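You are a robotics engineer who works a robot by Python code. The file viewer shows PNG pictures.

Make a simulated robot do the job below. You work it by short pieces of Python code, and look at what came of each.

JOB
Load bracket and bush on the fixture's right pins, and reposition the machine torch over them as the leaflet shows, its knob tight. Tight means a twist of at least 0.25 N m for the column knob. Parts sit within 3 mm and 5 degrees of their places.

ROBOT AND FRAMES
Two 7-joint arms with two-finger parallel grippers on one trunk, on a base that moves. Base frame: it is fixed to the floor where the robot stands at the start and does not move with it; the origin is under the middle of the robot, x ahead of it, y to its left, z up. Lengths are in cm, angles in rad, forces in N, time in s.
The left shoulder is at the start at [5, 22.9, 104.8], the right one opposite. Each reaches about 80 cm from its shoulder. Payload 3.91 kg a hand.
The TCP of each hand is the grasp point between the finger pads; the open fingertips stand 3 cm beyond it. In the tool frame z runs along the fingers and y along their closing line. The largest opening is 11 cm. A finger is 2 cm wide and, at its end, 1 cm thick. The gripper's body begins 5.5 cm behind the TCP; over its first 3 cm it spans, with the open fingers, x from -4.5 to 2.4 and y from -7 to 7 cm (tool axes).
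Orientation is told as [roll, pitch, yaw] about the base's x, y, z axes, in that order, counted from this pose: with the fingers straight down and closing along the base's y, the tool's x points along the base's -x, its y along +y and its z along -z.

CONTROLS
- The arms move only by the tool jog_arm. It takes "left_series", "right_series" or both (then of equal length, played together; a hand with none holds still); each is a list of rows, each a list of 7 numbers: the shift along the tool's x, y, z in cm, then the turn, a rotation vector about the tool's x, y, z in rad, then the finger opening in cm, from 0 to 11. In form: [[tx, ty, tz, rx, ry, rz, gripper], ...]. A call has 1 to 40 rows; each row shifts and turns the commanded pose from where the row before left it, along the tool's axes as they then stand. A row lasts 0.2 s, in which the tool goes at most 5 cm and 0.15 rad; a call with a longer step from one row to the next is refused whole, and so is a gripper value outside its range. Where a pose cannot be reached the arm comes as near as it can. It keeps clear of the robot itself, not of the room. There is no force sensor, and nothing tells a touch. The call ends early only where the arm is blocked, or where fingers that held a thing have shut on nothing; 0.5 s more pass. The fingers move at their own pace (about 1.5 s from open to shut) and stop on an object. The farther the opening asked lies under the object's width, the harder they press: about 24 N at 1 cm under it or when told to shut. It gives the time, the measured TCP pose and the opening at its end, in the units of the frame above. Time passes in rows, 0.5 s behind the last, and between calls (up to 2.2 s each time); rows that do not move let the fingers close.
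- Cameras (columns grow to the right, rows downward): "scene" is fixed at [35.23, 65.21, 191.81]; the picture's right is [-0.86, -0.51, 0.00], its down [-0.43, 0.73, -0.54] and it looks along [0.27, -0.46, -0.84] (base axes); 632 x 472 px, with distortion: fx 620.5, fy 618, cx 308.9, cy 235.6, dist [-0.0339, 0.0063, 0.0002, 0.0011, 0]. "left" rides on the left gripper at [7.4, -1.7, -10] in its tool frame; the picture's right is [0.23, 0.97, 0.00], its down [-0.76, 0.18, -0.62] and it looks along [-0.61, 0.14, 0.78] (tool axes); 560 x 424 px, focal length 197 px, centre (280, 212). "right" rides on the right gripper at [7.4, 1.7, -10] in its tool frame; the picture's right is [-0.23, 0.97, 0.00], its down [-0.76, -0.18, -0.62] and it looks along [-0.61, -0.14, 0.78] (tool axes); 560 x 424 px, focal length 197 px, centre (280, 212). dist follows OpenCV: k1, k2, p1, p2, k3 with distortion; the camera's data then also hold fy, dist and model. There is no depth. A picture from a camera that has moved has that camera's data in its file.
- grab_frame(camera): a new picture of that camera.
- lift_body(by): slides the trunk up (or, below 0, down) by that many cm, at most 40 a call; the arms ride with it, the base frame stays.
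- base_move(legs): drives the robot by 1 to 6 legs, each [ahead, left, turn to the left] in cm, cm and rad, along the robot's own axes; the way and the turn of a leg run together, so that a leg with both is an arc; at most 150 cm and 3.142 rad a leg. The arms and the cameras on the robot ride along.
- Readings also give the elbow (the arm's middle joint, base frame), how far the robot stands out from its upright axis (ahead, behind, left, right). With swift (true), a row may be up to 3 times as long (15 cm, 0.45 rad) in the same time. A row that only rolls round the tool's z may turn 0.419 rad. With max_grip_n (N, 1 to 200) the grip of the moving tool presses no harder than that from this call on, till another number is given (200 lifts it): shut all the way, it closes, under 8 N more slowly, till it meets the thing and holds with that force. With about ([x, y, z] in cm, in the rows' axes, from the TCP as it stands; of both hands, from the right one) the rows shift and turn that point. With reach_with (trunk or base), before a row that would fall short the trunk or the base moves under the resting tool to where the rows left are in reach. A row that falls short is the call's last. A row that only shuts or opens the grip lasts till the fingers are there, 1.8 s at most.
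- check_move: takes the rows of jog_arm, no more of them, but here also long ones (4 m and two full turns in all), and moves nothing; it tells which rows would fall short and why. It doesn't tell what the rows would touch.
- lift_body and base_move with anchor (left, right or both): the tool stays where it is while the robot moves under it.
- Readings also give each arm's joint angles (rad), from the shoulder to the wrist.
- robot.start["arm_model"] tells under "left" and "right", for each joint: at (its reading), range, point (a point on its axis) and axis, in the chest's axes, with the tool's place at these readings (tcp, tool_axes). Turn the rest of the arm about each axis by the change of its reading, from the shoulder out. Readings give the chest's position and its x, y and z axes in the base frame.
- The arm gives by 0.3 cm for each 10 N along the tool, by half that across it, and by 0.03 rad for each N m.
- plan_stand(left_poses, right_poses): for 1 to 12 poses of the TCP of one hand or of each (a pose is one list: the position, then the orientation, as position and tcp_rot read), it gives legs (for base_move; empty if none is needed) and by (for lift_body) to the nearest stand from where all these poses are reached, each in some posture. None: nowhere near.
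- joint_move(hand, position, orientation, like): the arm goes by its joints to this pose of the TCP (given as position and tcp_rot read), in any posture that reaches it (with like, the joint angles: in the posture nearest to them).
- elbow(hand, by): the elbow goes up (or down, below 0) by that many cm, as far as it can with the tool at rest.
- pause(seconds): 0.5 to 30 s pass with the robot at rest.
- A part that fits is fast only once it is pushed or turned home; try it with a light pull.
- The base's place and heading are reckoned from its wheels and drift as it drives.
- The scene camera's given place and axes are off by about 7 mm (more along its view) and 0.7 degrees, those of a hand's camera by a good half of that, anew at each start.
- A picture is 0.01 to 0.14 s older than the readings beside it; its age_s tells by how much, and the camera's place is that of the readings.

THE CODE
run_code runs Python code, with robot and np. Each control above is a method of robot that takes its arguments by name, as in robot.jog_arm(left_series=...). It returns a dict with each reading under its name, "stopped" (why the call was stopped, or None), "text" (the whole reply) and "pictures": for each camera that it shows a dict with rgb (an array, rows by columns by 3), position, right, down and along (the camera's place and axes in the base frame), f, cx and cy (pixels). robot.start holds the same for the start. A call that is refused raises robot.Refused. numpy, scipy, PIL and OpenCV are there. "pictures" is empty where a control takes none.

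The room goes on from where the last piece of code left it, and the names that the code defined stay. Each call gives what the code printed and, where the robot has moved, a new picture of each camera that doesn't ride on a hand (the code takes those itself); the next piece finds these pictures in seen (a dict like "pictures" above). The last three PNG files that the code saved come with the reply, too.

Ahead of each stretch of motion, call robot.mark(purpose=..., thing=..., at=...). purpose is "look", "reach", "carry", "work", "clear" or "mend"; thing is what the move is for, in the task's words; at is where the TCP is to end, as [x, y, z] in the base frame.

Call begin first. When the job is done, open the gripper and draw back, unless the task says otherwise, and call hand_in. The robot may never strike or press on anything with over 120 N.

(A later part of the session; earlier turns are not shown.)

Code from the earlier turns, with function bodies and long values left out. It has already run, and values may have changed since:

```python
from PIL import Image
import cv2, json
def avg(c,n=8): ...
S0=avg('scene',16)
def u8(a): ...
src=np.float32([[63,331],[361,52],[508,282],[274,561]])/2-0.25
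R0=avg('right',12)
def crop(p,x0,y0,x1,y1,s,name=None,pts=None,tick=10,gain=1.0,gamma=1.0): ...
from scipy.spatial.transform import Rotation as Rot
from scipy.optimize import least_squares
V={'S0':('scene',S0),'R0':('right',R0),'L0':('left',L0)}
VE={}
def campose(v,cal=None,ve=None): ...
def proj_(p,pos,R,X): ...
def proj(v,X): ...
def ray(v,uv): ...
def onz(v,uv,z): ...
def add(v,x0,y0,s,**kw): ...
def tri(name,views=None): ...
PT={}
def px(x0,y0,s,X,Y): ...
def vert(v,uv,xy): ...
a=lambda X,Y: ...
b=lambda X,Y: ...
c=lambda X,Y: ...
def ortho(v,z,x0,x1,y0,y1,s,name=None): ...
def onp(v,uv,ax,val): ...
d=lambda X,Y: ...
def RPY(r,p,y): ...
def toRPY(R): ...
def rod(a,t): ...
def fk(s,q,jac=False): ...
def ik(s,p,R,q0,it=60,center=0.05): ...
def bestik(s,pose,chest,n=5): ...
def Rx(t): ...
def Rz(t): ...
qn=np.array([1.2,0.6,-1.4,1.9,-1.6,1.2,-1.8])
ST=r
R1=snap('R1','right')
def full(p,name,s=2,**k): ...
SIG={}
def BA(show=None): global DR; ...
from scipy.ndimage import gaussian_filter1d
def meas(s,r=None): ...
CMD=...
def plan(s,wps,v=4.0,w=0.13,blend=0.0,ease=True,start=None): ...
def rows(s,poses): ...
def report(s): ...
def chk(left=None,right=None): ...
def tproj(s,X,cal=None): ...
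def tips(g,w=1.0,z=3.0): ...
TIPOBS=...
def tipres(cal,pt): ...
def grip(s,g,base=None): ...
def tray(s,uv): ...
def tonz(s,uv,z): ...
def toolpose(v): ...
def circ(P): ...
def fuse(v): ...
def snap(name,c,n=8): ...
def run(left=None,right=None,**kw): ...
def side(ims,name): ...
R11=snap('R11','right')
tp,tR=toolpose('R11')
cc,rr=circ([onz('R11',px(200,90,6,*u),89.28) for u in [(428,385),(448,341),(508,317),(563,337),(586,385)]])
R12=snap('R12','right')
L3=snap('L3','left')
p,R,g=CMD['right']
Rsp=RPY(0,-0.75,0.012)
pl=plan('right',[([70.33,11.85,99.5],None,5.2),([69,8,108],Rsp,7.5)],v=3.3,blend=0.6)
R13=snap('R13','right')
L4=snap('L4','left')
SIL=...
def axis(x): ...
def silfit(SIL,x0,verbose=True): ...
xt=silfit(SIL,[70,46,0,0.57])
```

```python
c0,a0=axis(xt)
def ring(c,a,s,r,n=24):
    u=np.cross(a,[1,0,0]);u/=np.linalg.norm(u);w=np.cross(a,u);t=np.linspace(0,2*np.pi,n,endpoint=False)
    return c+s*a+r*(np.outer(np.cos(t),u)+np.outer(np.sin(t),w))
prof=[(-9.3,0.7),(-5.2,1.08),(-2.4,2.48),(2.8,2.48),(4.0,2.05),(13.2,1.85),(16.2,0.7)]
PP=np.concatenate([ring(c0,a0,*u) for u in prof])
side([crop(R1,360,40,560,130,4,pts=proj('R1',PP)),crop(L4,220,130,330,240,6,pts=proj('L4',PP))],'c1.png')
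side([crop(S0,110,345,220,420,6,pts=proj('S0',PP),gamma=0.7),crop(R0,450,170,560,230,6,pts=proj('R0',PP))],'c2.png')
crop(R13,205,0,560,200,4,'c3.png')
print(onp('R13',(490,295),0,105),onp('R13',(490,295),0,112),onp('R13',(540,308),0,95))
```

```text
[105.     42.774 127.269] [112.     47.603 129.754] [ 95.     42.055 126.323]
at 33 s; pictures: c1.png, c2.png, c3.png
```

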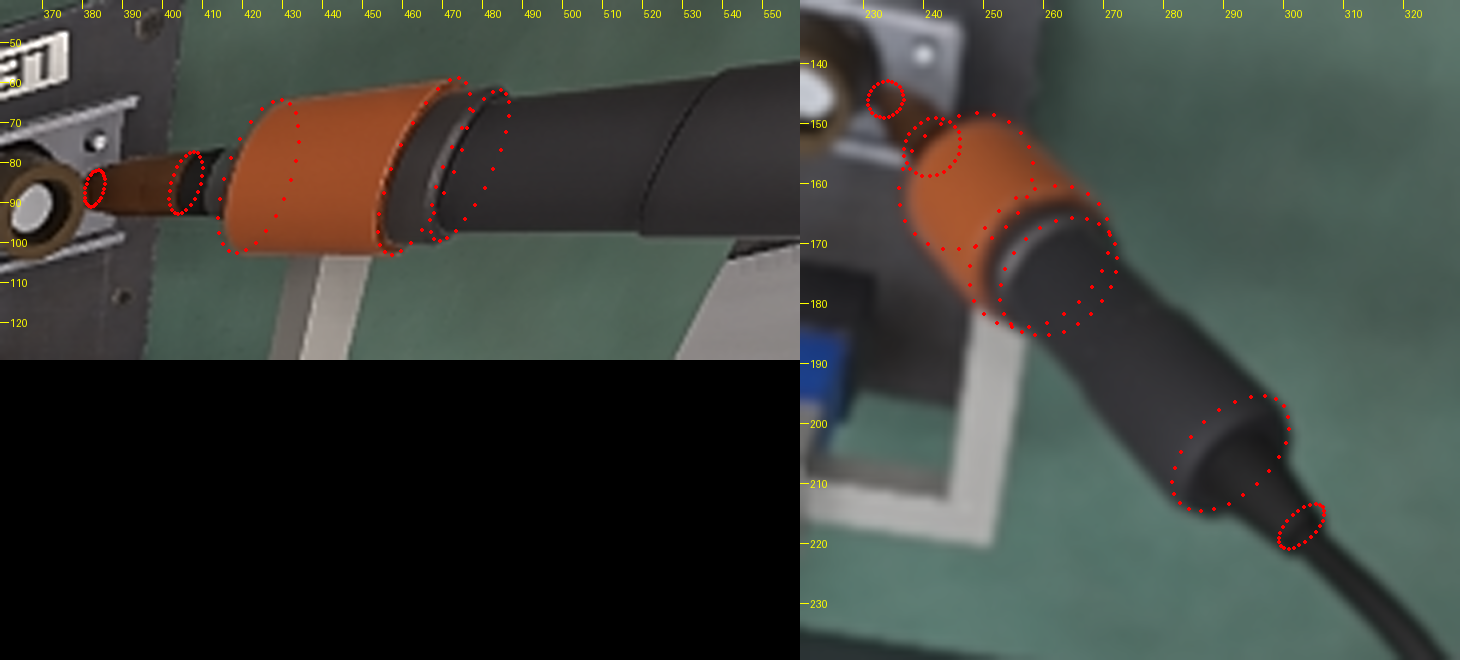

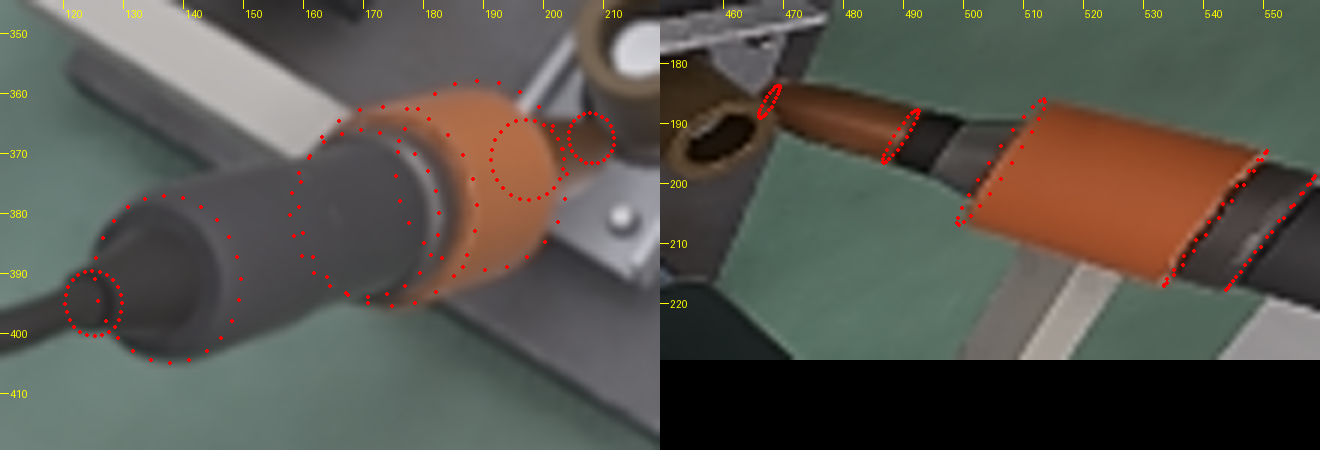

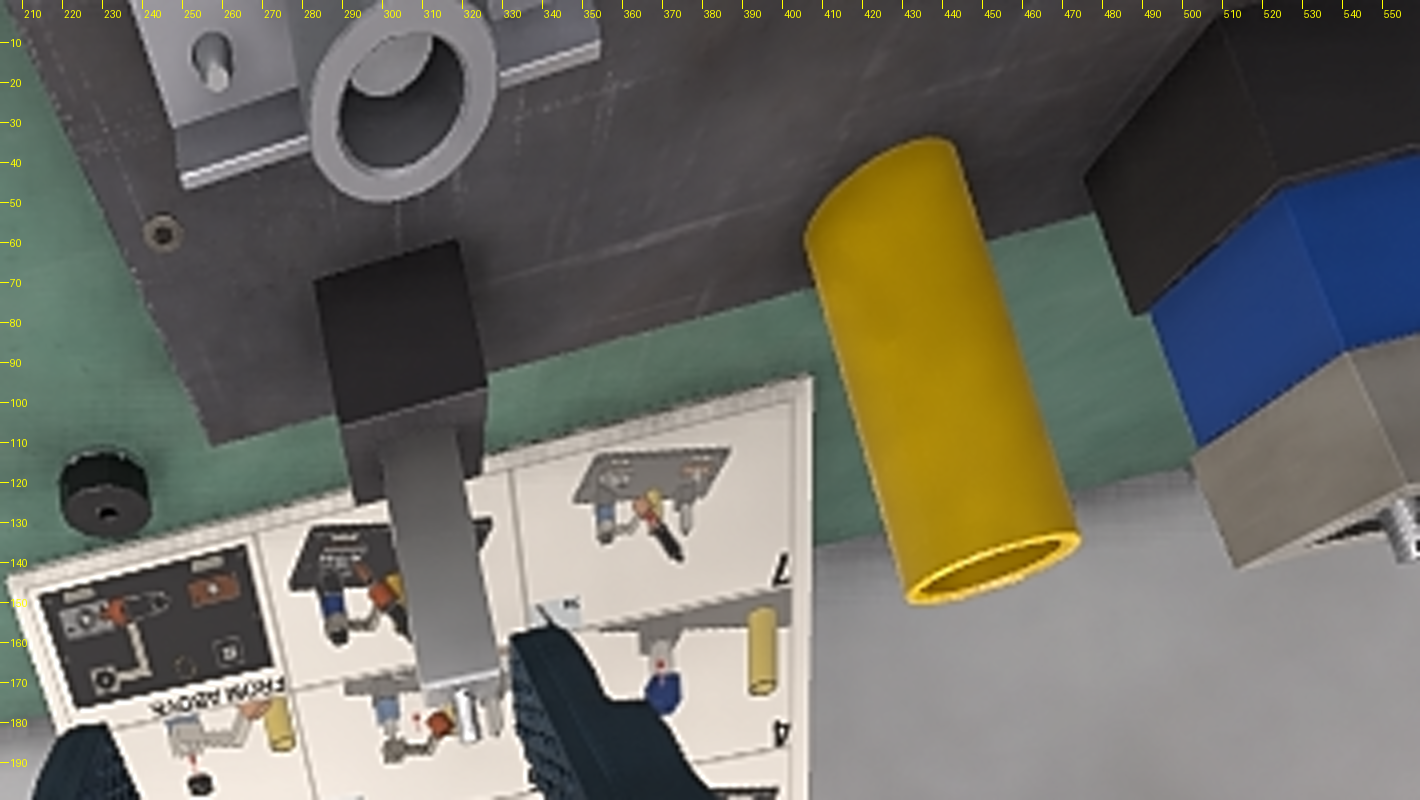

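```python
add('R13',205,0,4,scrMR=(163,233),pedR_FRb=(313,281),pedR_FLb=(457,239),pedR_FLt=(488,386),pedR_FRt=(338,427),colR_FLb=(455,427),colR_FRb=(379,449),colR_FL=(498,669),colR_FR=(421,686),holster=(992,568),hubFR=(1403,485),hubBR=(1237,570),spFRt=(1346,352),spFRb=(1281,190),spBRt=(1197,447),knobA=(107,513),studR=(471,739),pR1=(219,79))
add('S0',100,235,6,spFRt=(438,409),spFRb=(467,482)); add('S0',215,160,9,studR=(203,194))
add('L1',45,60,5,spFRt=(801,670),spFRb=(822,616),studR=(127,686))
add('R1',300,25,6,spFRb=(341,740))
BA(show=['holster','colR_FLb','colR_FRb','colR_FL','colR_FR','studR','hubFR','hubFL','hubBR','hubBL','spFRt','spFRb','spFLt','spFLb','elbow','elbowIn','knobA','pedR_FLt','pedR_FRt','pedR_BLt','pedL_FLb','pedR_FLb','lbL_a','lbR_a','scrFL','scrFR'])
xt=silfit(SIL,[70,46,0,0.57]); c0,a0=axis(xt)
def alignz(a):
    ax=np.cross([0,0,1],a); return Rot.from_rotvec(ax/np.linalg.norm(ax)*np.arccos(a[2])).as_matrix()
Rv=RPY(0,-np.radians(60),0); Rh=alignz(a0)@Rv
sg=9.8; G=c0+sg*a0-0.8*Rh[:,2]
Hh=PT['holster']+[0,0,sg-2.8]-0.8*Rv[:,2]
pre=G-6*Rh[:,2]+3.5*a0
print(G,toRPY(Rh),Hh,pre)
Ra=RPY(0,-0.4,0.012)
seq=[(pre,Rh,8),(G,Rh,7),(G+14.5*a0,Rh,0),(Hh+[0,0,14.5],Rv,0),(Hh,Rv,0),(Hh-8*Rv[:,2],Rv,7),(np.array([72,46.5,112]),Ra,5),(np.array([77.5,46.5,102.5]),Ra,5),(np.array([77.5,46.5,110]),Ra,0)]
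r=chk(left=seq)
ch=np.array(ST['chest position']); q=qn
for p,R,g in seq:
    q,e,mg,el=ik('left',p-ch,R,q); print(np.round(p,1),np.round(q,2),'e%.1f m%.2f'%(e,mg),np.round(el+ch))
```

```text
{'scene': array([-0.438,  0.18 , -0.035,  0.017, -0.002, -0.009]), 'left': array([ 0.004,  0.236,  0.233,  0.005,  0.001, -0.001]), 'right': array([-0.13 ,  0.048, -0.034, -0.006, -0.004, -0.002])} [ 0.173 -0.186  0.004] 
 sd [0.032 0.052 0.072 0.002 0.002 0.001 0.022 0.044 0.059 0.002 0.001 0.001]
scrFR [65.319  5.25  88.004] sd [0.034 0.049 0.086] {}
lbR_a [64.608  8.697 88.044] sd [0.052 0.063 0.092] {}
scrFL [64.715 44.188 88.014] sd [0.065 0.059 0.089] {}
lbL_a [64.173 34.614 88.046] sd [0.08  0.077 0.092] {}
elbow [ 82.528  47.379 101.493] sd [0.081 0.062 0.101] {}
colR_FL [ 81.22   13.081 101.917] sd [0.063 0.048 0.081] {}
colR_FR [ 81.283  10.693 101.919] sd [0.073 0.05  0.083] {}
pedR_FLb [79.868 14.315 88.039] sd [0.058 0.047 0.091] {}
pedR_FLt [79.802 14.342 93.53 ] sd [0.059 0.045 0.083] {'R13': [0.9, 1.1]}
pedR_FRt [79.881  9.653 93.527] sd [0.062 0.065 0.083] {'R13': [1.3, 0.5]}
elbowIn [ 80.654  45.551 101.494] sd [0.082 0.061 0.103] {}
holster [ 82.983  28.541 101.291] sd [0.069 0.052 0.095] {}
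hubFL [ 79.547  40.206 102.413] sd [0.07  0.059 0.092] {'L1': [-0.9, 0.5]}
pedL_FLb [79.514 40.236 88.048] sd [0.114 0.099 0.093] {}
spFLb [79.75  40.054 93.559] sd [0.156 0.094 0.289] {'L1': [-0.3, 1.2]}
spFLt [79.777 40.042 98.2  ] sd [0.143 0.085 0.234] {}
hubFR [ 79.657  35.697 102.397] sd [0.064 0.056 0.088] {}
hubBL [ 84.029  40.283 102.423] sd [0.087 0.066 0.094] {}
knobA [89.222 -1.66  88.142] sd [0.059 0.06  0.086] {}
hubBR [ 84.109  35.854 102.452] sd [0.074 0.064 0.091] {}
pedR_BLt [84.479 14.432 93.542] sd [0.08  0.054 0.084] {'L1': [0.3, 1.1]}
colR_FLb [81.012 13.216 93.54 ] sd [0.057 0.041 0.08 ] {}
colR_FRb [81.039 10.709 93.545] sd [0.057 0.047 0.079] {'R13': [-0.1, -1.2]}
spFRt [79.822 35.814 98.381] sd [0.092 0.089 0.12 ] {}
spFRb [79.777 35.703 93.455] sd [0.092 0.085 0.128] {'L1': [0.9, 0.1]}
studR [ 82.311  11.936 103.8  ] sd [0.083 0.055 0.1  ] {'L1': [1.0, -0.2]}
[69.695 45.69  -0.012  0.582  2.48   1.851  1.075] 33.372278865493534 [-0.07  0.   -0.04  0.    0.14  0.15  0.17 -0.06 -0.03 -0.09 -0.16 -0.03  0.05  0.05  0.07  0.03 -0.08  0.02 -0.11 -0.07  0.05  0.01 -0.06  0.02  0.01  0.04
  0.03  0.03 -0.   -0.06]
[ 68.876  51.298 108.509] [-0.934 -0.817  0.774] [ 82.29   28.541 108.691] [ 63.6    54.854 113.872]
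9 rows: every row is in reach
[ 63.6  54.9 113.9] [ 1.64  1.77 -0.88  2.36 -1.46  1.03 -2.05] e0.0 m0.15 [ 27.  76. 106.]
[ 68.9  51.3 108.5] [ 1.48  1.61 -0.98  2.39 -1.84  0.92 -1.82] e0.0 m0.12 [ 32.  76. 106.]
[ 68.7  59.3 120.6] [ 1.65  1.5  -0.76  1.99 -1.47  1.25 -2.21] e0.0 m0.52 [ 35.  76. 107.]
[ 82.3  28.5 123.2] [ 2.23  0.38 -1.53  1.51 -1.93  1.44 -1.99] e0.0 m0.56 [ 55.  55. 123.]
[ 82.3  28.5 108.7] [ 2.09  0.45 -1.75  1.83 -2.15  1.33 -1.65] e0.0 m0.68 [ 57.  57. 119.]
[ 75.4  28.5 112.7] [ 2.26  0.49 -1.71  2.   -1.98  1.44 -1.58] e0.0 m0.52 [ 54.  58. 123.]
[ 72.   46.5 112. ] [ 2.35  0.9  -1.75  1.8  -1.32  1.64 -2.24] e0.0 m0.37 [ 47.  68. 119.]
[ 77.5  46.5 102.5] [ 2.09  0.89 -1.76  1.79 -1.52  1.46 -2.24] e0.0 m0.54 [ 50.  68. 115.]
[ 77.5  46.5 110. ] [ 2.24  0.82 -1.76  1.64 -1.39  1.57 -2.33] e0.0 m0.44 [ 50.  67. 119.]
at 33 s; pictures: scene
```

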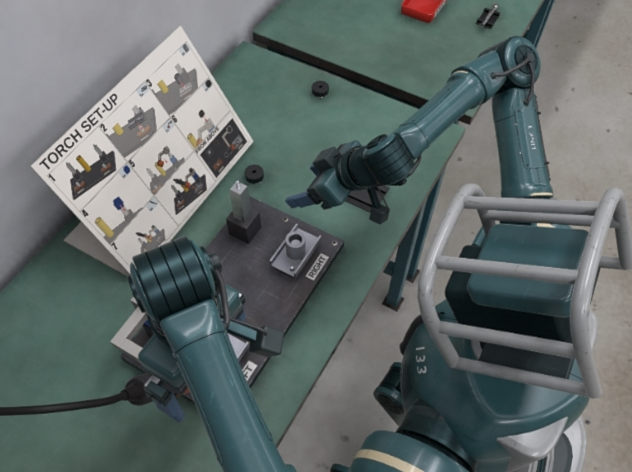

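```python
robot.mark(purpose='reach',thing='machine torch',at=pre.tolist())
pl=plan('left',[(pre,Rh,8)],v=3,w=0.12)
run(left=pl)
L5=snap('L5','left')
PP=np.concatenate([ring(c0,a0,*u) for u in prof])
full(L5,'c1.png',pts=proj('L5',np.r_[PP,[PT[k] for k in PT if k[:2] not in('br','fl')]]))
crop(L5,100,0,380,260,4,'c2.png')
```

```text
left t 35.8 pos [ 63.51  54.99 113.9 ] rpy [-0.937, -0.819, 0.782] grip 8.01 err [-0.09   0.136  0.028] [-0.    -0.003  0.006] 
   q [0.361, 1.278, 0.609, 2.358, -1.627, 1.436, -2.035] elbow [36.21, 75.26, 98.26] chest [26.69, 22.5, 104.89] stopped None
L5 cam-tcp diff [0.13  0.033 0.003]
at 36 s; pictures: scene, c1.png, c2.png
```

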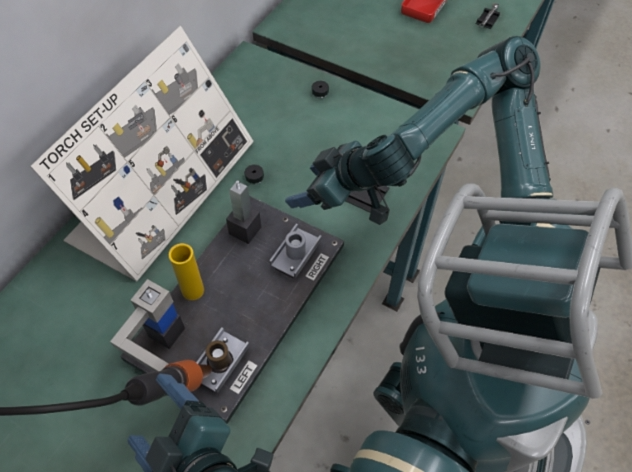

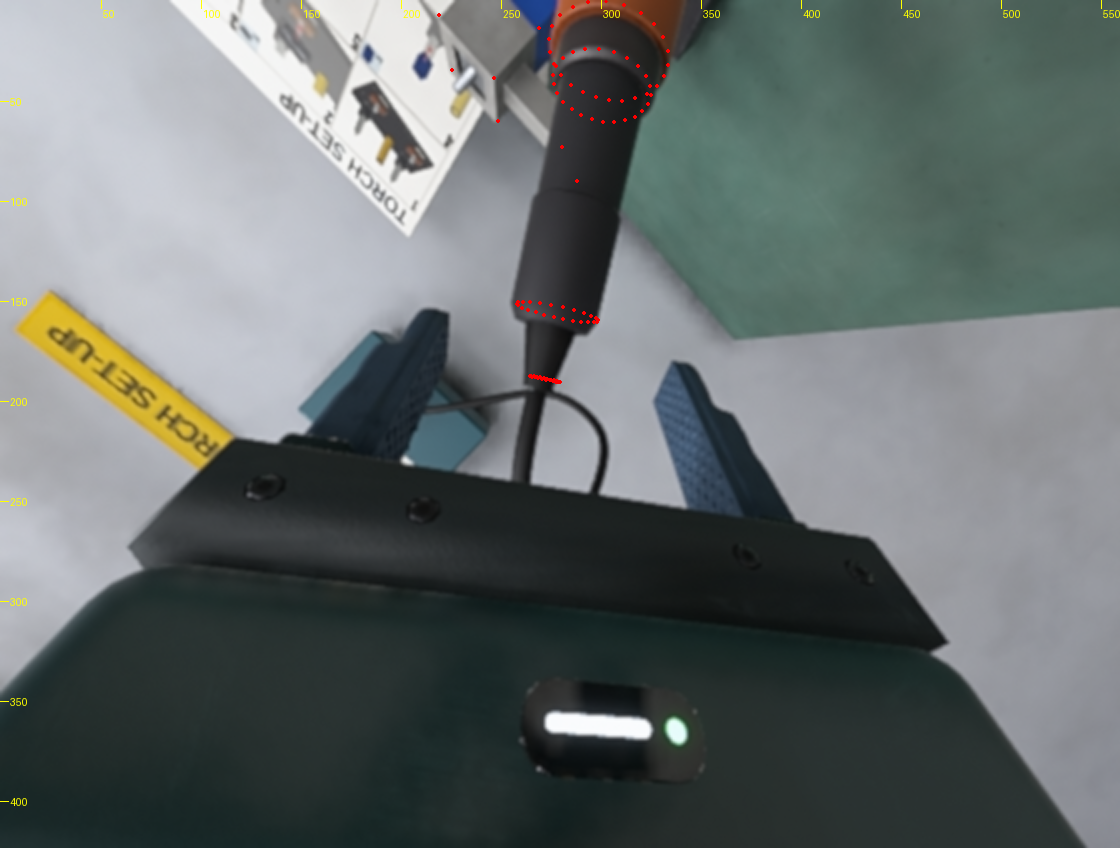

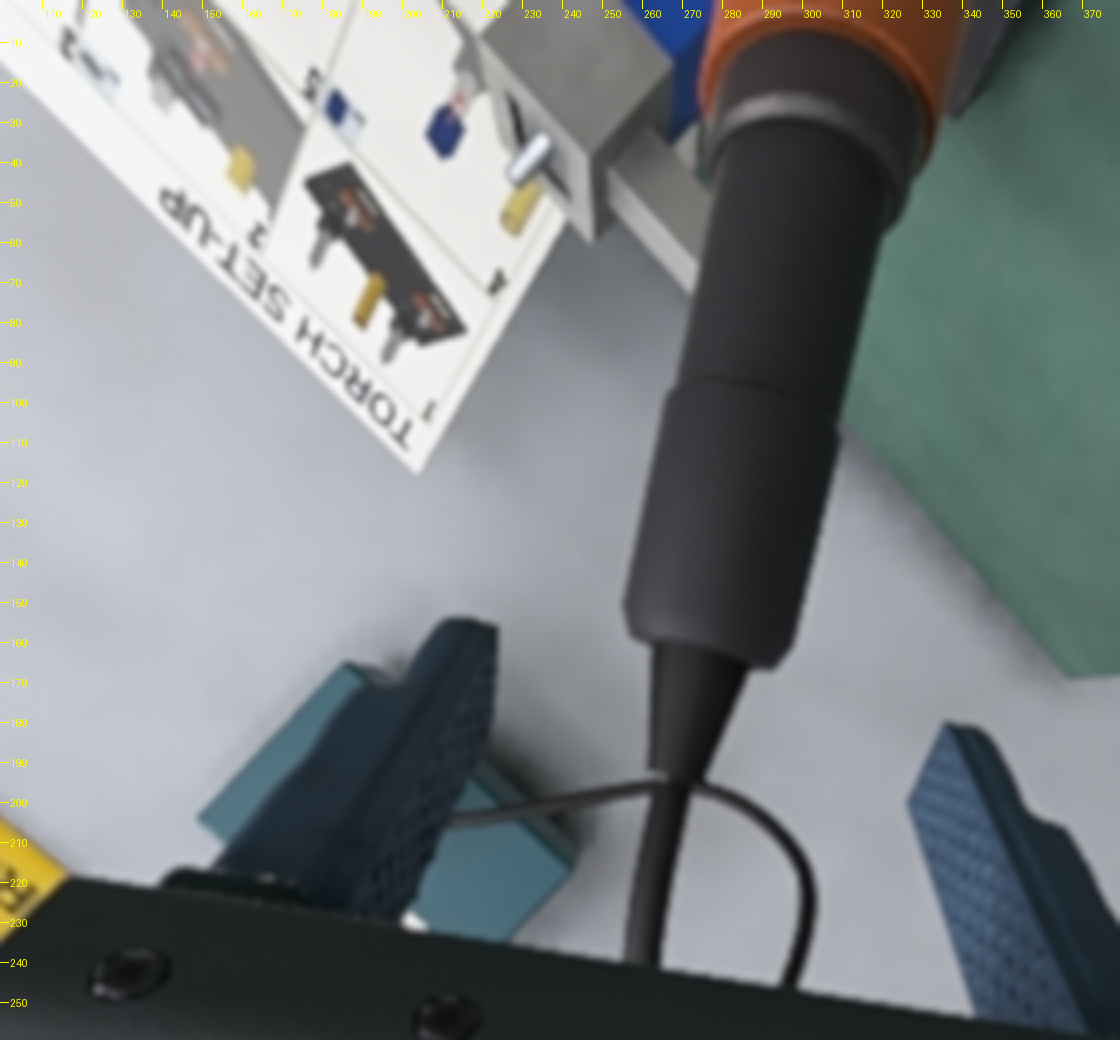

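```python
from scipy.ndimage import map_coordinates
add('L5',100,0,4,hubFL=(591,158),hubBL=(593,243),hubFR=(478,32),spFLt=(673,66))
TIPOBS.append(('left',8.01,[px(100,0,4,*u) for u in [(498,628),(494,722),(946,722),(906,800)]]))
BA(show=['hubFR','hubFL','hubBR','hubBL'])
def edge(v,uv,n,rng=2.5):
    im=V[v][1]['rgb']; t=np.arange(-rng-1,rng+1.01,0.1); tang=np.array([-n[1],n[0]])
    pr=0
    for k in (-1,0,1):
        P=uv+np.outer(t,n)+k*tang
        if P[:,0].min()<1 or P[:,1].min()<1 or P[:,0].max()>im.shape[1]-2 or P[:,1].max()>im.shape[0]-2: return None
        pr=pr+np.array([map_coordinates(im[...,c],[P[:,1],P[:,0]],order=1) for c in range(3)])/3
    g=np.linalg.norm(gaussian_filter1d(pr,5,axis=1,order=1,mode='nearest'),axis=0)*10
    g[np.abs(t)>rng]=0; i=g.argmax()
    if g[i]<8 or abs(t[i])>rng-0.15: return None
    return uv+t[i]*n
def autosil(c,a,parts,rng=2.5):
    out={}
    for k,(s0,s1,r,views) in parts.items():
        out[k]=[]
        for v in views:
            o,_=campose(v)
            for s in np.linspace(s0,s1,7):
                X=c+s*a; w=o-X; w-=a*(w@a); D=np.linalg.norm(w); w/=D; u=np.cross(a,w)
                for sg_ in (1,-1):
                    Y=X+r*(w*r/D+sg_*u*np.sqrt(1-(r/D)**2)); uv,uv2=proj(v,[Y,Y+0.1*a]); t=(uv2-uv)/np.linalg.norm(uv2-uv)
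                    e=edge(v,uv,np.array([t[1],-t[0]]),rng)
                    if e is not None: out[k].append((v,e))
    return out
def cylfit(SIL,c,a,r0,fixr=False):
    ks=list(SIL); u=np.cross(a,[1,0,0]);u/=np.linalg.norm(u);w=np.cross(u,a)
    rays={k:[ray(v,uv) for v,uv in SIL[k]] for k in ks}
    def mk(x): aa=a+x[2]*u+x[3]*w; return c+x[0]*u+x[1]*w,aa/np.linalg.norm(aa)
    def f(x):
        cc,aa=mk(x); r=[]
        for i,k in enumerate(ks):
            for o,d in rays[k]:
                n=np.cross(d,aa); r.append((abs((o-cc)@n)/np.linalg.norm(n)-x[4+i])/0.04)
        if fixr: r+=list((x[4:]-np.array(r0))/0.002)
        return np.array(r)
    s=least_squares(f,np.r_[np.zeros(4),r0],loss='soft_l1'); cc,aa=mk(s.x)
    print('axis',cc,aa,'tilt',np.degrees(np.arctan2(aa[1],aa[2])),'r',s.x[4:],'medres',np.median(np.abs(s.fun))*.04,len(s.fun)); return cc,aa
parts={'h2':(8.6,12.6,1.85,['L5','R1','L1','S0']),'h1':(5.6,7.2,1.7,['L5','R1','L1']),'noz':(-7,-5.3,1.08,['R1','R0'])}
SA=autosil(c0,a0,parts); c1,a1=cylfit(SA,c0,a0,[1.85,1.7,1.08])
SB=autosil(c0,a0,{'tube':(-1.8,2.3,2.45,['R1','R0','L1','S0','L5'])}); ct,at=cylfit(SB,c0,a0,[2.45])
print(c0,a0)
side([crop(L5,240,0,350,180,5,pts=[u for k in SA for v,u in SA[k]+SB['tube'] if v=='L5']),crop(R1,360,40,560,130,4,pts=[u for k in SA for v,u in SA[k]+SB['tube'] if v=='R1'])],'c1.png')
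```

```text
{'scene': array([-0.435,  0.18 , -0.059,  0.017, -0.002, -0.009]), 'left': array([ 0.001,  0.234,  0.214,  0.004,  0.001, -0.001]), 'right': array([-0.127,  0.048, -0.05 , -0.006, -0.005, -0.001])} [ 0.165 -0.176  0.004] 
 sd [0.028 0.046 0.058 0.002 0.001 0.001 0.022 0.042 0.049 0.002 0.001 0.001]
hubFL [ 79.562  40.243 102.391] sd [0.068 0.047 0.068] {}
hubFR [ 79.666  35.7   102.401] sd [0.058 0.044 0.064] {}
hubBL [ 84.047  40.249 102.431] sd [0.086 0.053 0.07 ] {}
hubBR [ 84.12   35.859 102.454] sd [0.073 0.06  0.07 ] {}
axis [69.776 45.831 99.908] [-0.021  0.529  0.848] tilt 31.976312915066128 r [1.937 1.786 1.115] medres 0.02222290211856337 114
axis [69.731 45.766 99.951] [-0.015  0.515  0.857] tilt 30.98780505846442 r [2.471] medres 0.032413205542911605 59
[ 69.695  45.69  100.   ] [-0.012  0.55   0.835]
at 36 s; pictures: c1.png
```

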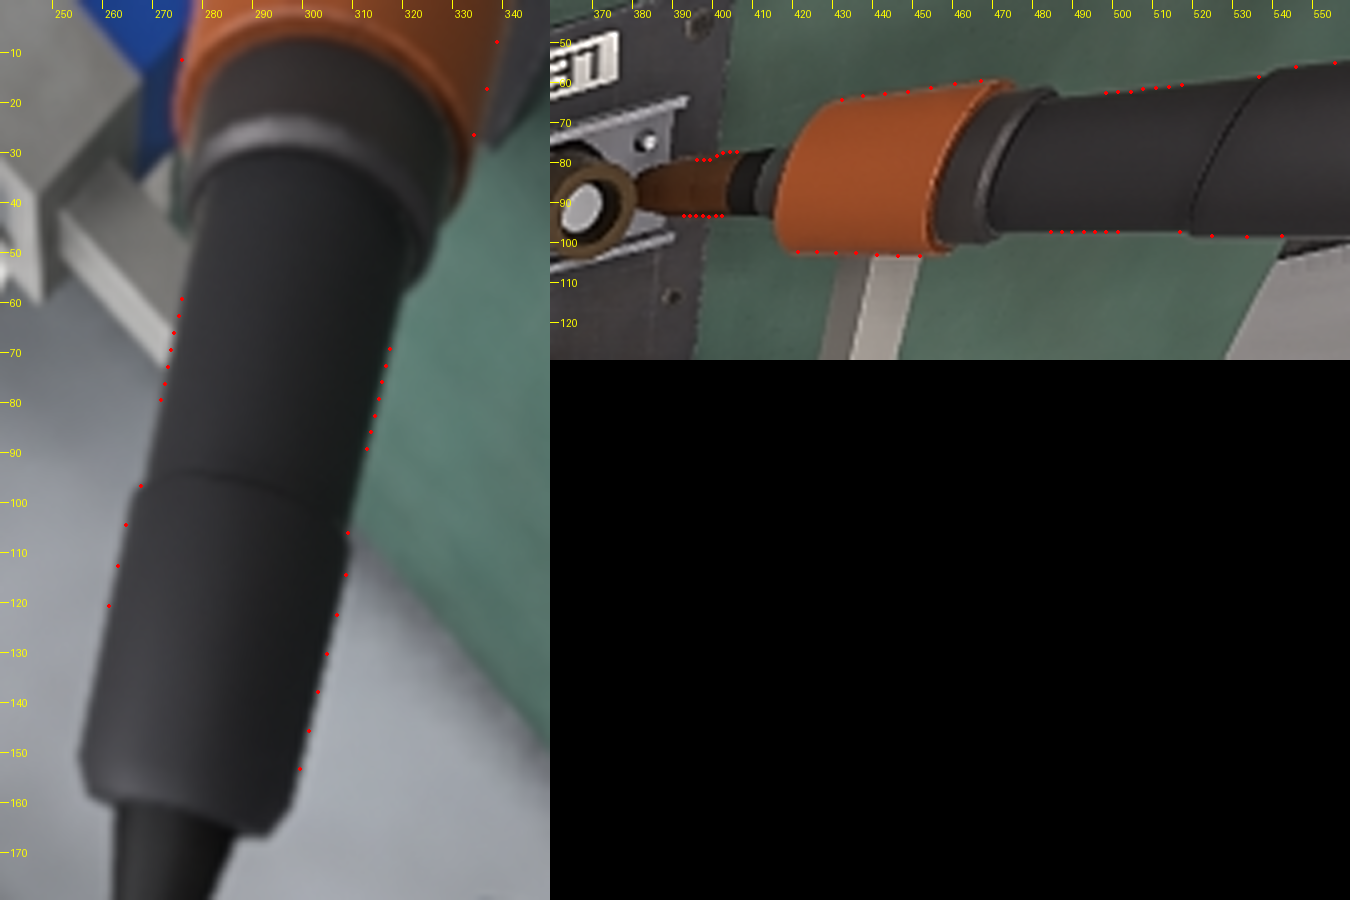

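```python
Rh=alignz(a1)@Rv; sg=10.5; G=c1+sg*a1-0.8*Rh[:,2]; print(G)
robot.mark(purpose='reach',thing='machine torch',at=G.tolist())
pl=plan('left',[(G-2.5*Rh[:,2]+0.5*a1,Rh,7),(G+[0.02,-0.08,0],Rh,6)],v=2.2,blend=0.4)
run(left=grip('left',0,pl))
L6=snap('L6','left'); R14=snap('R14','right'); S3=snap('S3','scene')
PP=np.concatenate([ring(c1,a1,*u) for u in prof])
full(L6,'c1.png',pts=proj('L6',PP))
side([crop(p,100,270,230,420,5) for p in (S0,S3)],'c2.png')
```

```text
[ 68.86   51.598 109.138]
left t 38.1 pos [ 69.    51.57 109.16] rpy [-0.917, -0.841, 0.765] grip 3.97 err [0.12  0.052 0.022] [ 0.    -0.001  0.001] 
   q [0.36, 1.438, 0.227, 2.382, -1.857, 1.089, -1.899] elbow [35.04, 76.02, 102.19] chest [26.68, 22.49, 104.89] stopped None
L6 cam-tcp diff [-0.097 -0.056  0.008]
R14 cam-tcp diff [ 0.012 -0.028  0.112]
at 38 s; pictures: scene, c1.png, c2.png
```

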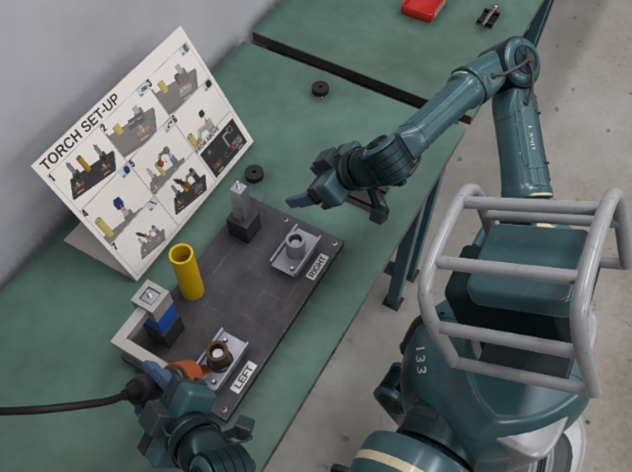

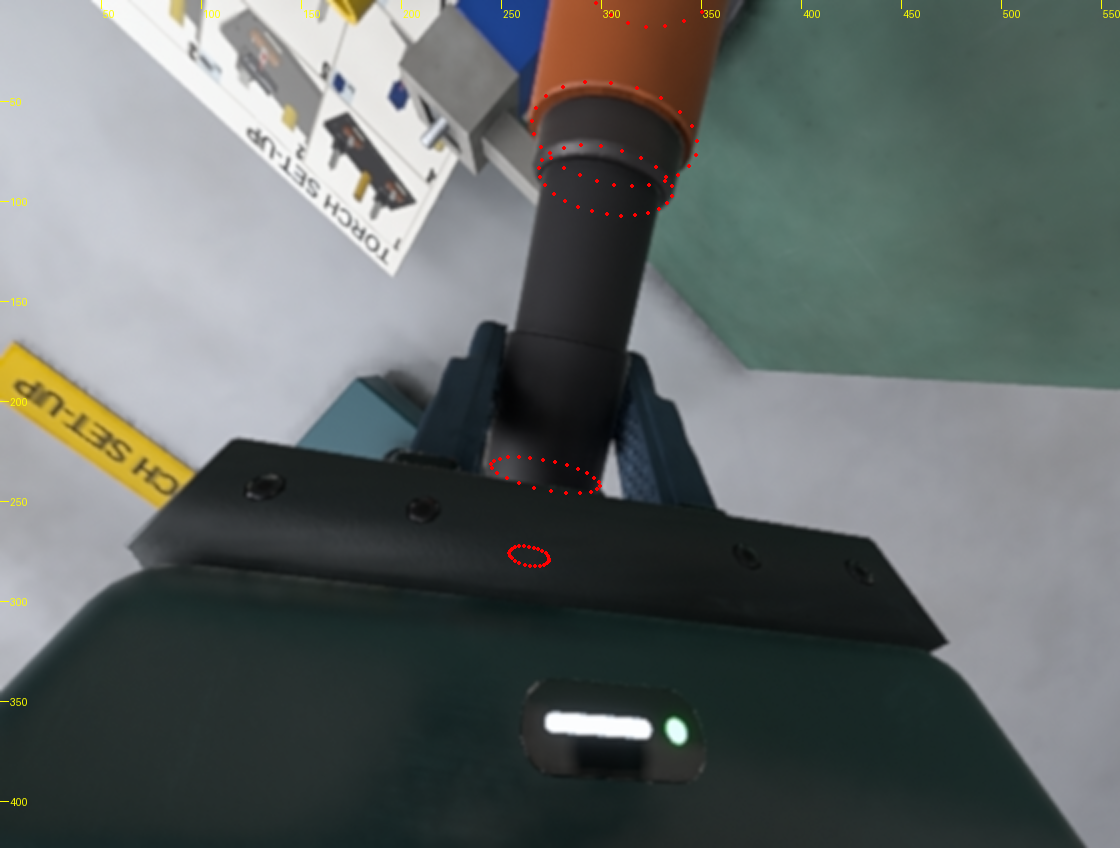

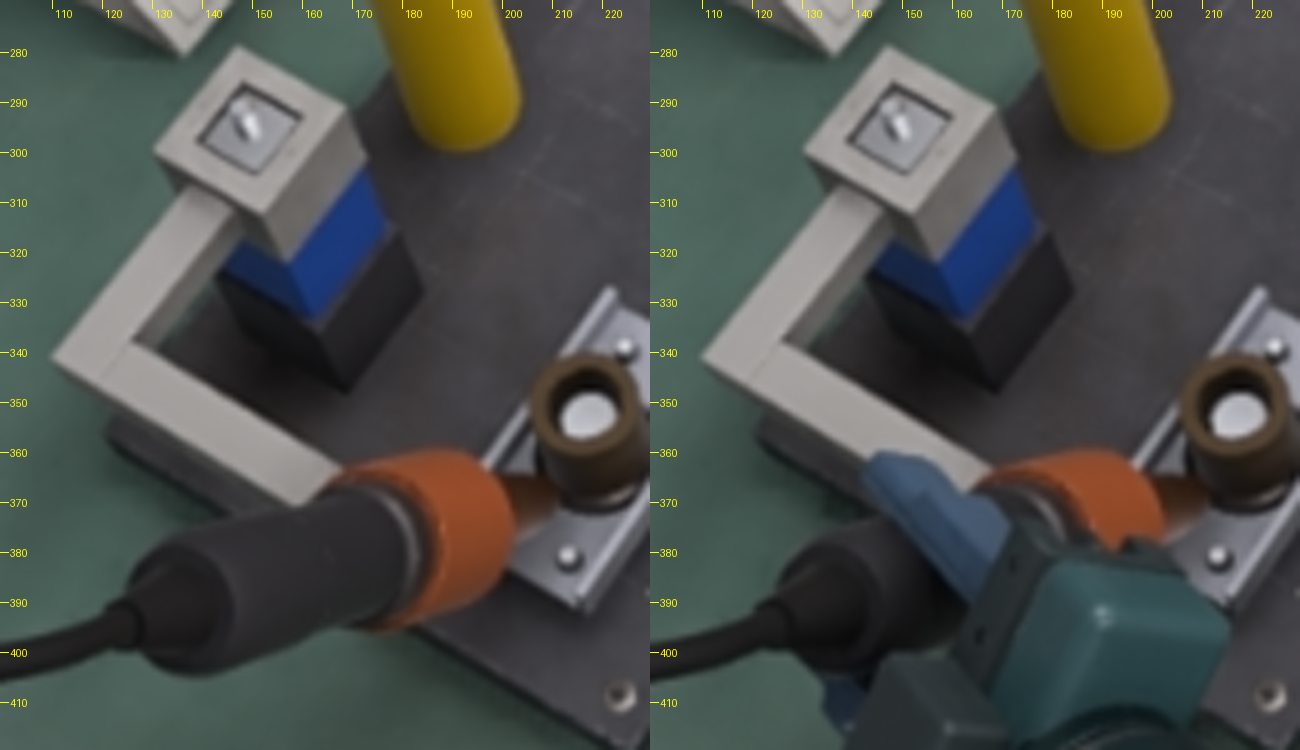

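```python
G_cmd=CMD['left'][0].copy(); G_meas=toolpose('L6'); 
ap=np.array([-0.018,np.sin(np.radians(31.3)),np.cos(np.radians(31.3))])
robot.mark(purpose='work',thing='machine torch',at=(G_cmd+3*ap).tolist())
run(left=plan('left',[(G_cmd+3*ap,)],v=0.7))
L7=snap('L7','left'); S4=snap('S4','scene')
side([crop(p,180,0,400,270,3) for p in (L6,L7)],'c1.png')
side([crop(p,100,270,230,420,5) for p in (S3,S4)],'c2.png')
```

```text
left t 40.0 pos [ 69.18  52.68 110.85] rpy [-0.885, -0.834, 0.729] grip 3.98 err [ 0.354 -0.397 -0.852] [ 0.011  0.019 -0.011] 
   q [0.396, 1.492, 0.237, 2.321, -1.744, 1.087, -1.965] elbow [34.32, 76.04, 103.67] chest [26.8, 22.33, 104.99] stopped None
L7 cam-tcp diff [ 0.028 -0.032 -0.001]
at 40 s; pictures: scene, c1.png, c2.png
```

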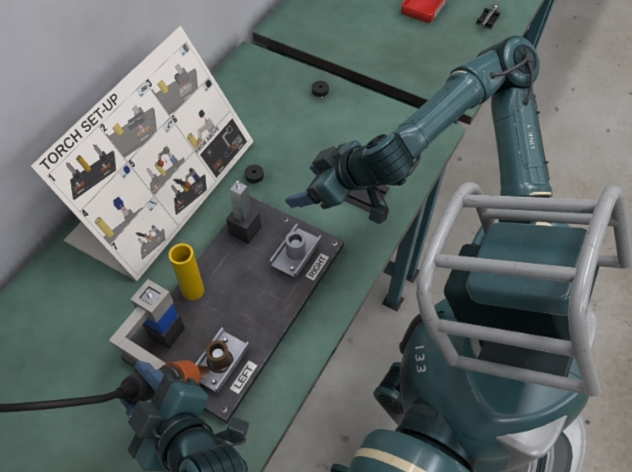

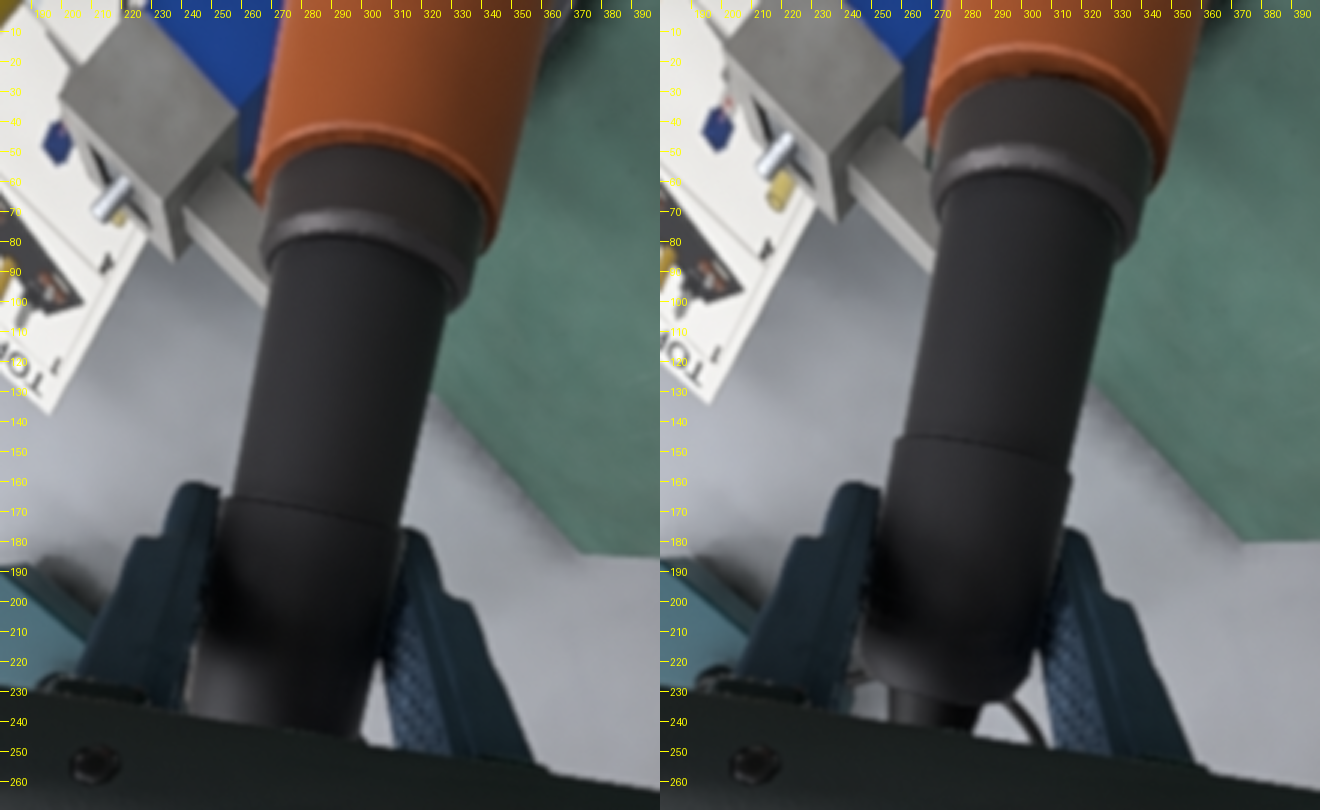

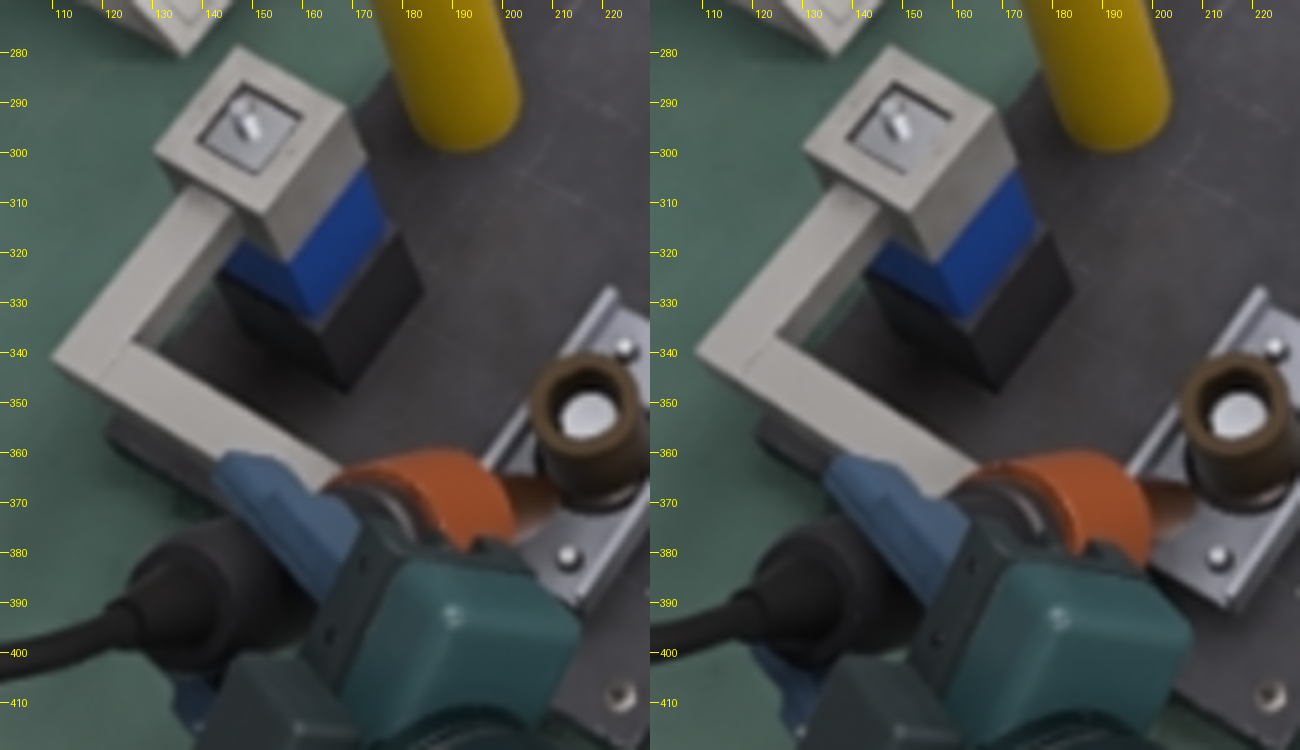

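```python
L7=snap('L7','left',24)
side([crop(p,260,y,355,y+75,7,gamma=0.7) for p,y in ((L6,25),(L7,0))],'c1.png')
S4=snap('S4','scene',40)
base=(S0['rgb']*16+S4['rgb']*40)/56
W,H=3000,2200
M=cv2.getPerspectiveTransform(src,np.float32([[0,0],[W,0],[W,H],[0,H]]))
sh=base+1.2*(base-cv2.GaussianBlur(base,(0,0),0.9))
im=cv2.warpPerspective(sh.astype(np.float32),M,(W,H),flags=cv2.INTER_LANCZOS4)
Image.fromarray(u8(im[1480:2180,40:2000])).resize((1470,525)).save('c2.png')
Image.fromarray(u8(im[840:1520,1000:2960])).resize((1470,510)).save('c3.png')
```

```text
L7 cam-tcp diff [ 0.028 -0.032 -0.001]
at 40 s; pictures: c1.png, c2.png, c3.png
```

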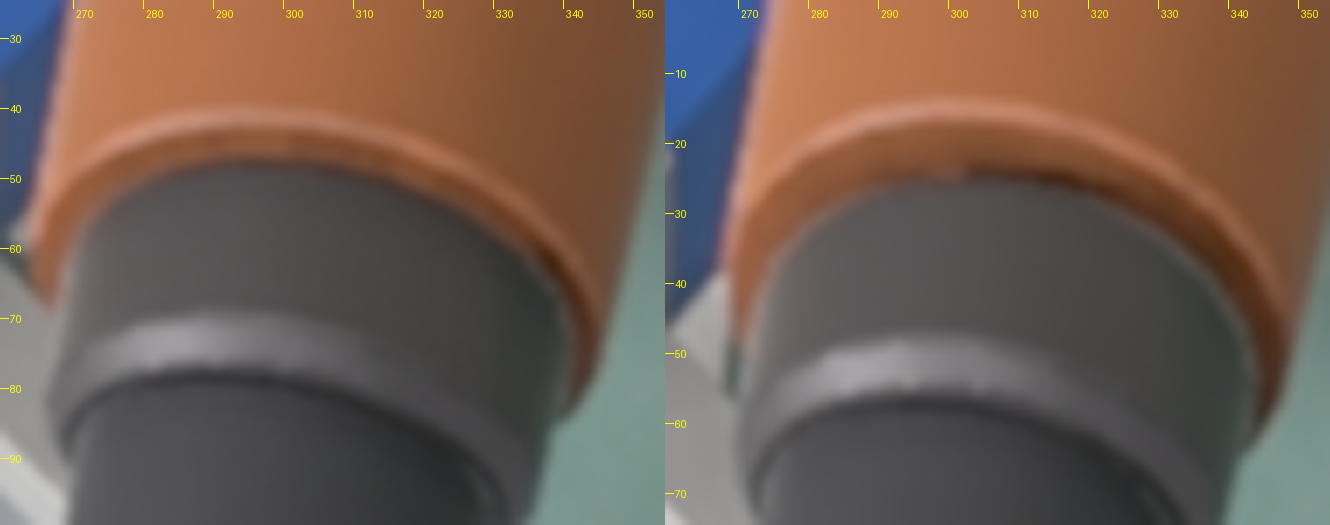

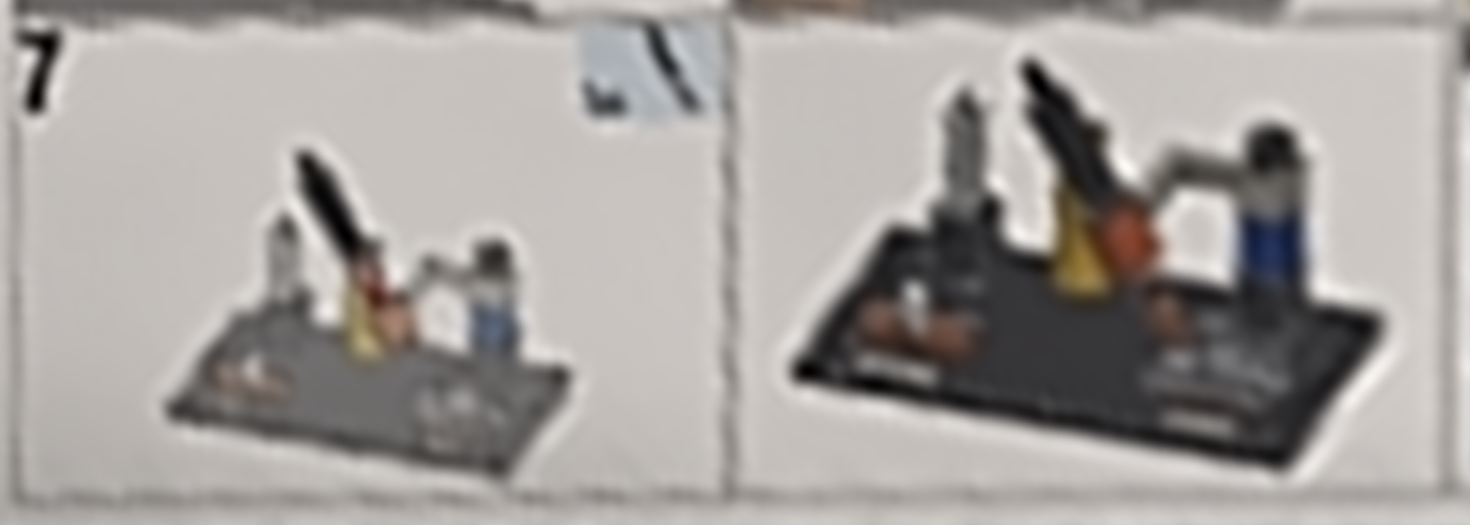

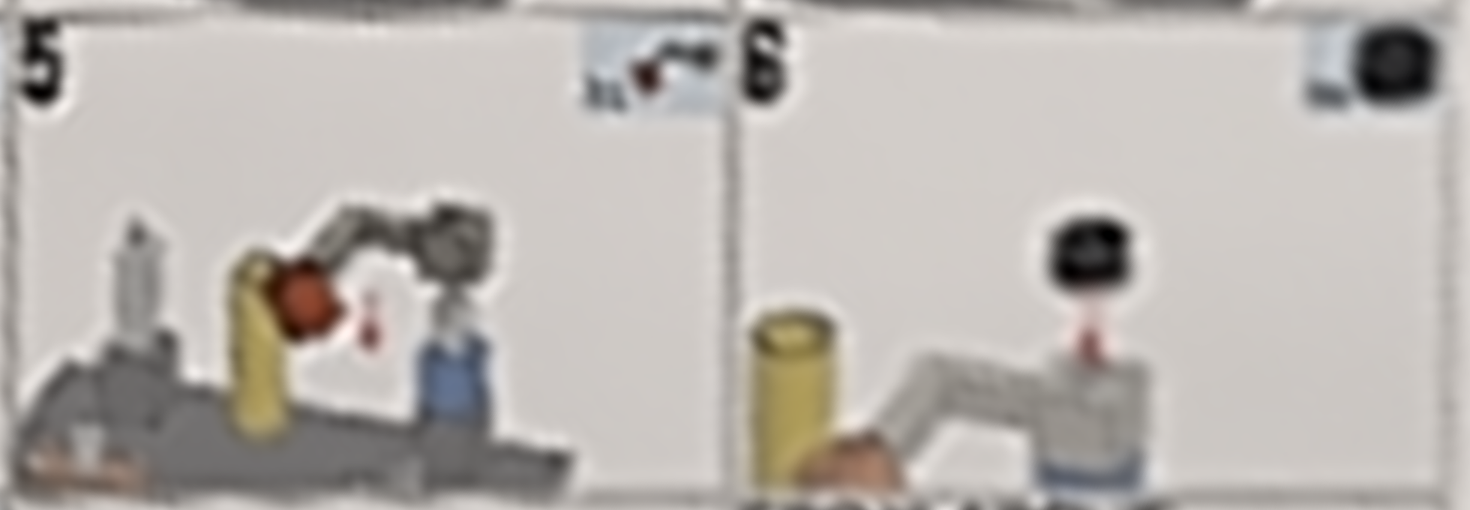

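```python
R15=snap('R15','right')
# arm motion from scene picture by edge registration
def shift(pa,pb,x,y,r=5):
    A=pa['rgb'].mean(2).astype(np.float32);B=pb['rgb'].mean(2).astype(np.float32)
    yy,xx=np.mgrid[y-r:y+r+1,x-r:x+r+1]; a=map_coordinates(A,[yy,xx],order=3).ravel()
    f=lambda d:d[2]*map_coordinates(B,[yy+d[1],xx+d[0]],order=3).ravel()+d[3]-a
    return least_squares(f,[-0.3,-0.2,1,0]).x[:2]
feat={'elbow':PT['elbow'],'elbowIn':PT['elbowIn'],'hubBL':PT['hubBL'],'hubBR':PT['hubBR'],'hubFR':PT['hubFR'],'hubFL':PT['hubFL'],'tube':onz('S0',(196,363),99.5),'junc':onz('S0',(166,363),101.3)}
D={}
for k,X in feat.items():
    u=proj('S0',X)[0]; D[k]=shift(S3,S4,int(round(u[0])),int(round(u[1])),4); print(k,X,D[k])
hubc=np.array([81.85,38.0,100.3])
def f(x): return np.r_[np.concatenate([proj('S0',hubc+Rot.from_rotvec(x[3:]).apply(X-hubc)+x[:3])[0]-proj('S0',X)[0]-D[k] for k,X in feat.items()])/0.1,x[:2]/0.03,x[2]/0.15]
s=least_squares(f,np.zeros(6),loss='soft_l1'); xa=s.x; print(xa,np.round(s.fun,1))
Ra_=Rot.from_rotvec(xa[3:]); print('tube moved',hubc+Ra_.apply(ct-hubc)+xa[:3]-ct,'axis',Ra_.apply(at))
for vs,cc,aa,ds in ((['L6'],c1,a1,0),(['L7'],hubc+Ra_.apply(c1-hubc)+xa[:3],Ra_.apply(a1),0.3)):
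    S_=autosil(cc,aa,{'h1':(5.4+ds,7.9+ds,1.786,vs),'col':(3.1+ds,3.8+ds,2.15,vs),'tube':(0,2.3,2.47,vs)},rng=3.5)
    tp,tR=toolpose(vs[0]); print(tp,toRPY(tR))
    for k,r in (('h1',1.786),('tube',2.47)):
        c_,a_=cylfit({k:S_[k]},cc,aa,[r],True); X=c_+a_*(6.5 if k=='h1' else 1.2); print('   ',k,X,'in tool',tR.T@(X-tp),tR.T@a_)
side([crop(p,470,20,560,160,6) for p in (R14,R15)],'c1.png')
```

```text
R15 cam-tcp diff [ 0.106 -0.048  0.109]
elbow [ 82.533  47.386 101.517] [-0.29  -0.329]
elbowIn [ 80.658  45.559 101.518] [-0.546 -0.251]
hubBL [ 84.047  40.249 102.431] [-0.272 -0.593]
hubBR [ 84.12   35.859 102.454] [-0.213 -0.167]
hubFR [ 79.666  35.7   102.401] [-0.251 -0.149]
hubFL [ 79.562  40.243 102.391] [-0.344 -0.181]
tube [69.421 42.822 99.5  ] [-0.236 -0.231]
junc [ 72.726  45.669 101.3  ] [-0.414 -0.271]
[ 0.016  0.018  0.074  0.003  0.003 -0.001] [-0.8  0.4  1.9 -0.2  0.1  3.5  0.  -0.3  0.1 -0.6  0.5 -0.8 -1.1  0.3  0.2 -0.1  0.5  0.6  0.5]
tube moved [0.023 0.032 0.14 ] axis [-0.011  0.512  0.859]
[ 68.955  51.521 109.168] [-0.918 -0.841  0.764]
axis [69.608 45.769 99.943] [-0.014  0.527  0.85 ] tilt 31.82108504933141 r [1.786] medres 0.0010884086411770966 15
    h1 [ 69.516  49.196 105.466] in tool [ 3.562 -0.006  2.597] [-0.87  -0.003 -0.494]
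axis [69.644 45.75  99.956] [0.024 0.516 0.856] tilt 31.05713792368714 r [2.47] medres 0.004564382555588775 15
    tube [ 69.673  46.369 100.984] in tool [ 8.131 -0.027  5.285] [-0.888 -0.016 -0.46 ]
[ 69.192  52.675 110.85 ] [-0.884 -0.834  0.729]
axis [69.947 46.044 99.939] [0.001 0.518 0.855] tilt 31.195001809274686 r [1.786] medres 0.001384704270036119 15
    h1 [ 69.951  49.411 105.5  ] in tool [ 5.044 -0.005  3.796] [-0.866 -0.002 -0.5  ]
axis [69.848 46.052 99.933] [0.121 0.49  0.863] tilt 29.61221553861935 r [2.47] medres 0.0004458544815069132 7
    tube [ 69.994  46.64  100.969] in tool [ 9.62  -0.018  6.493] [-0.92  -0.029 -0.392]
at 40 s; pictures: c1.png
```

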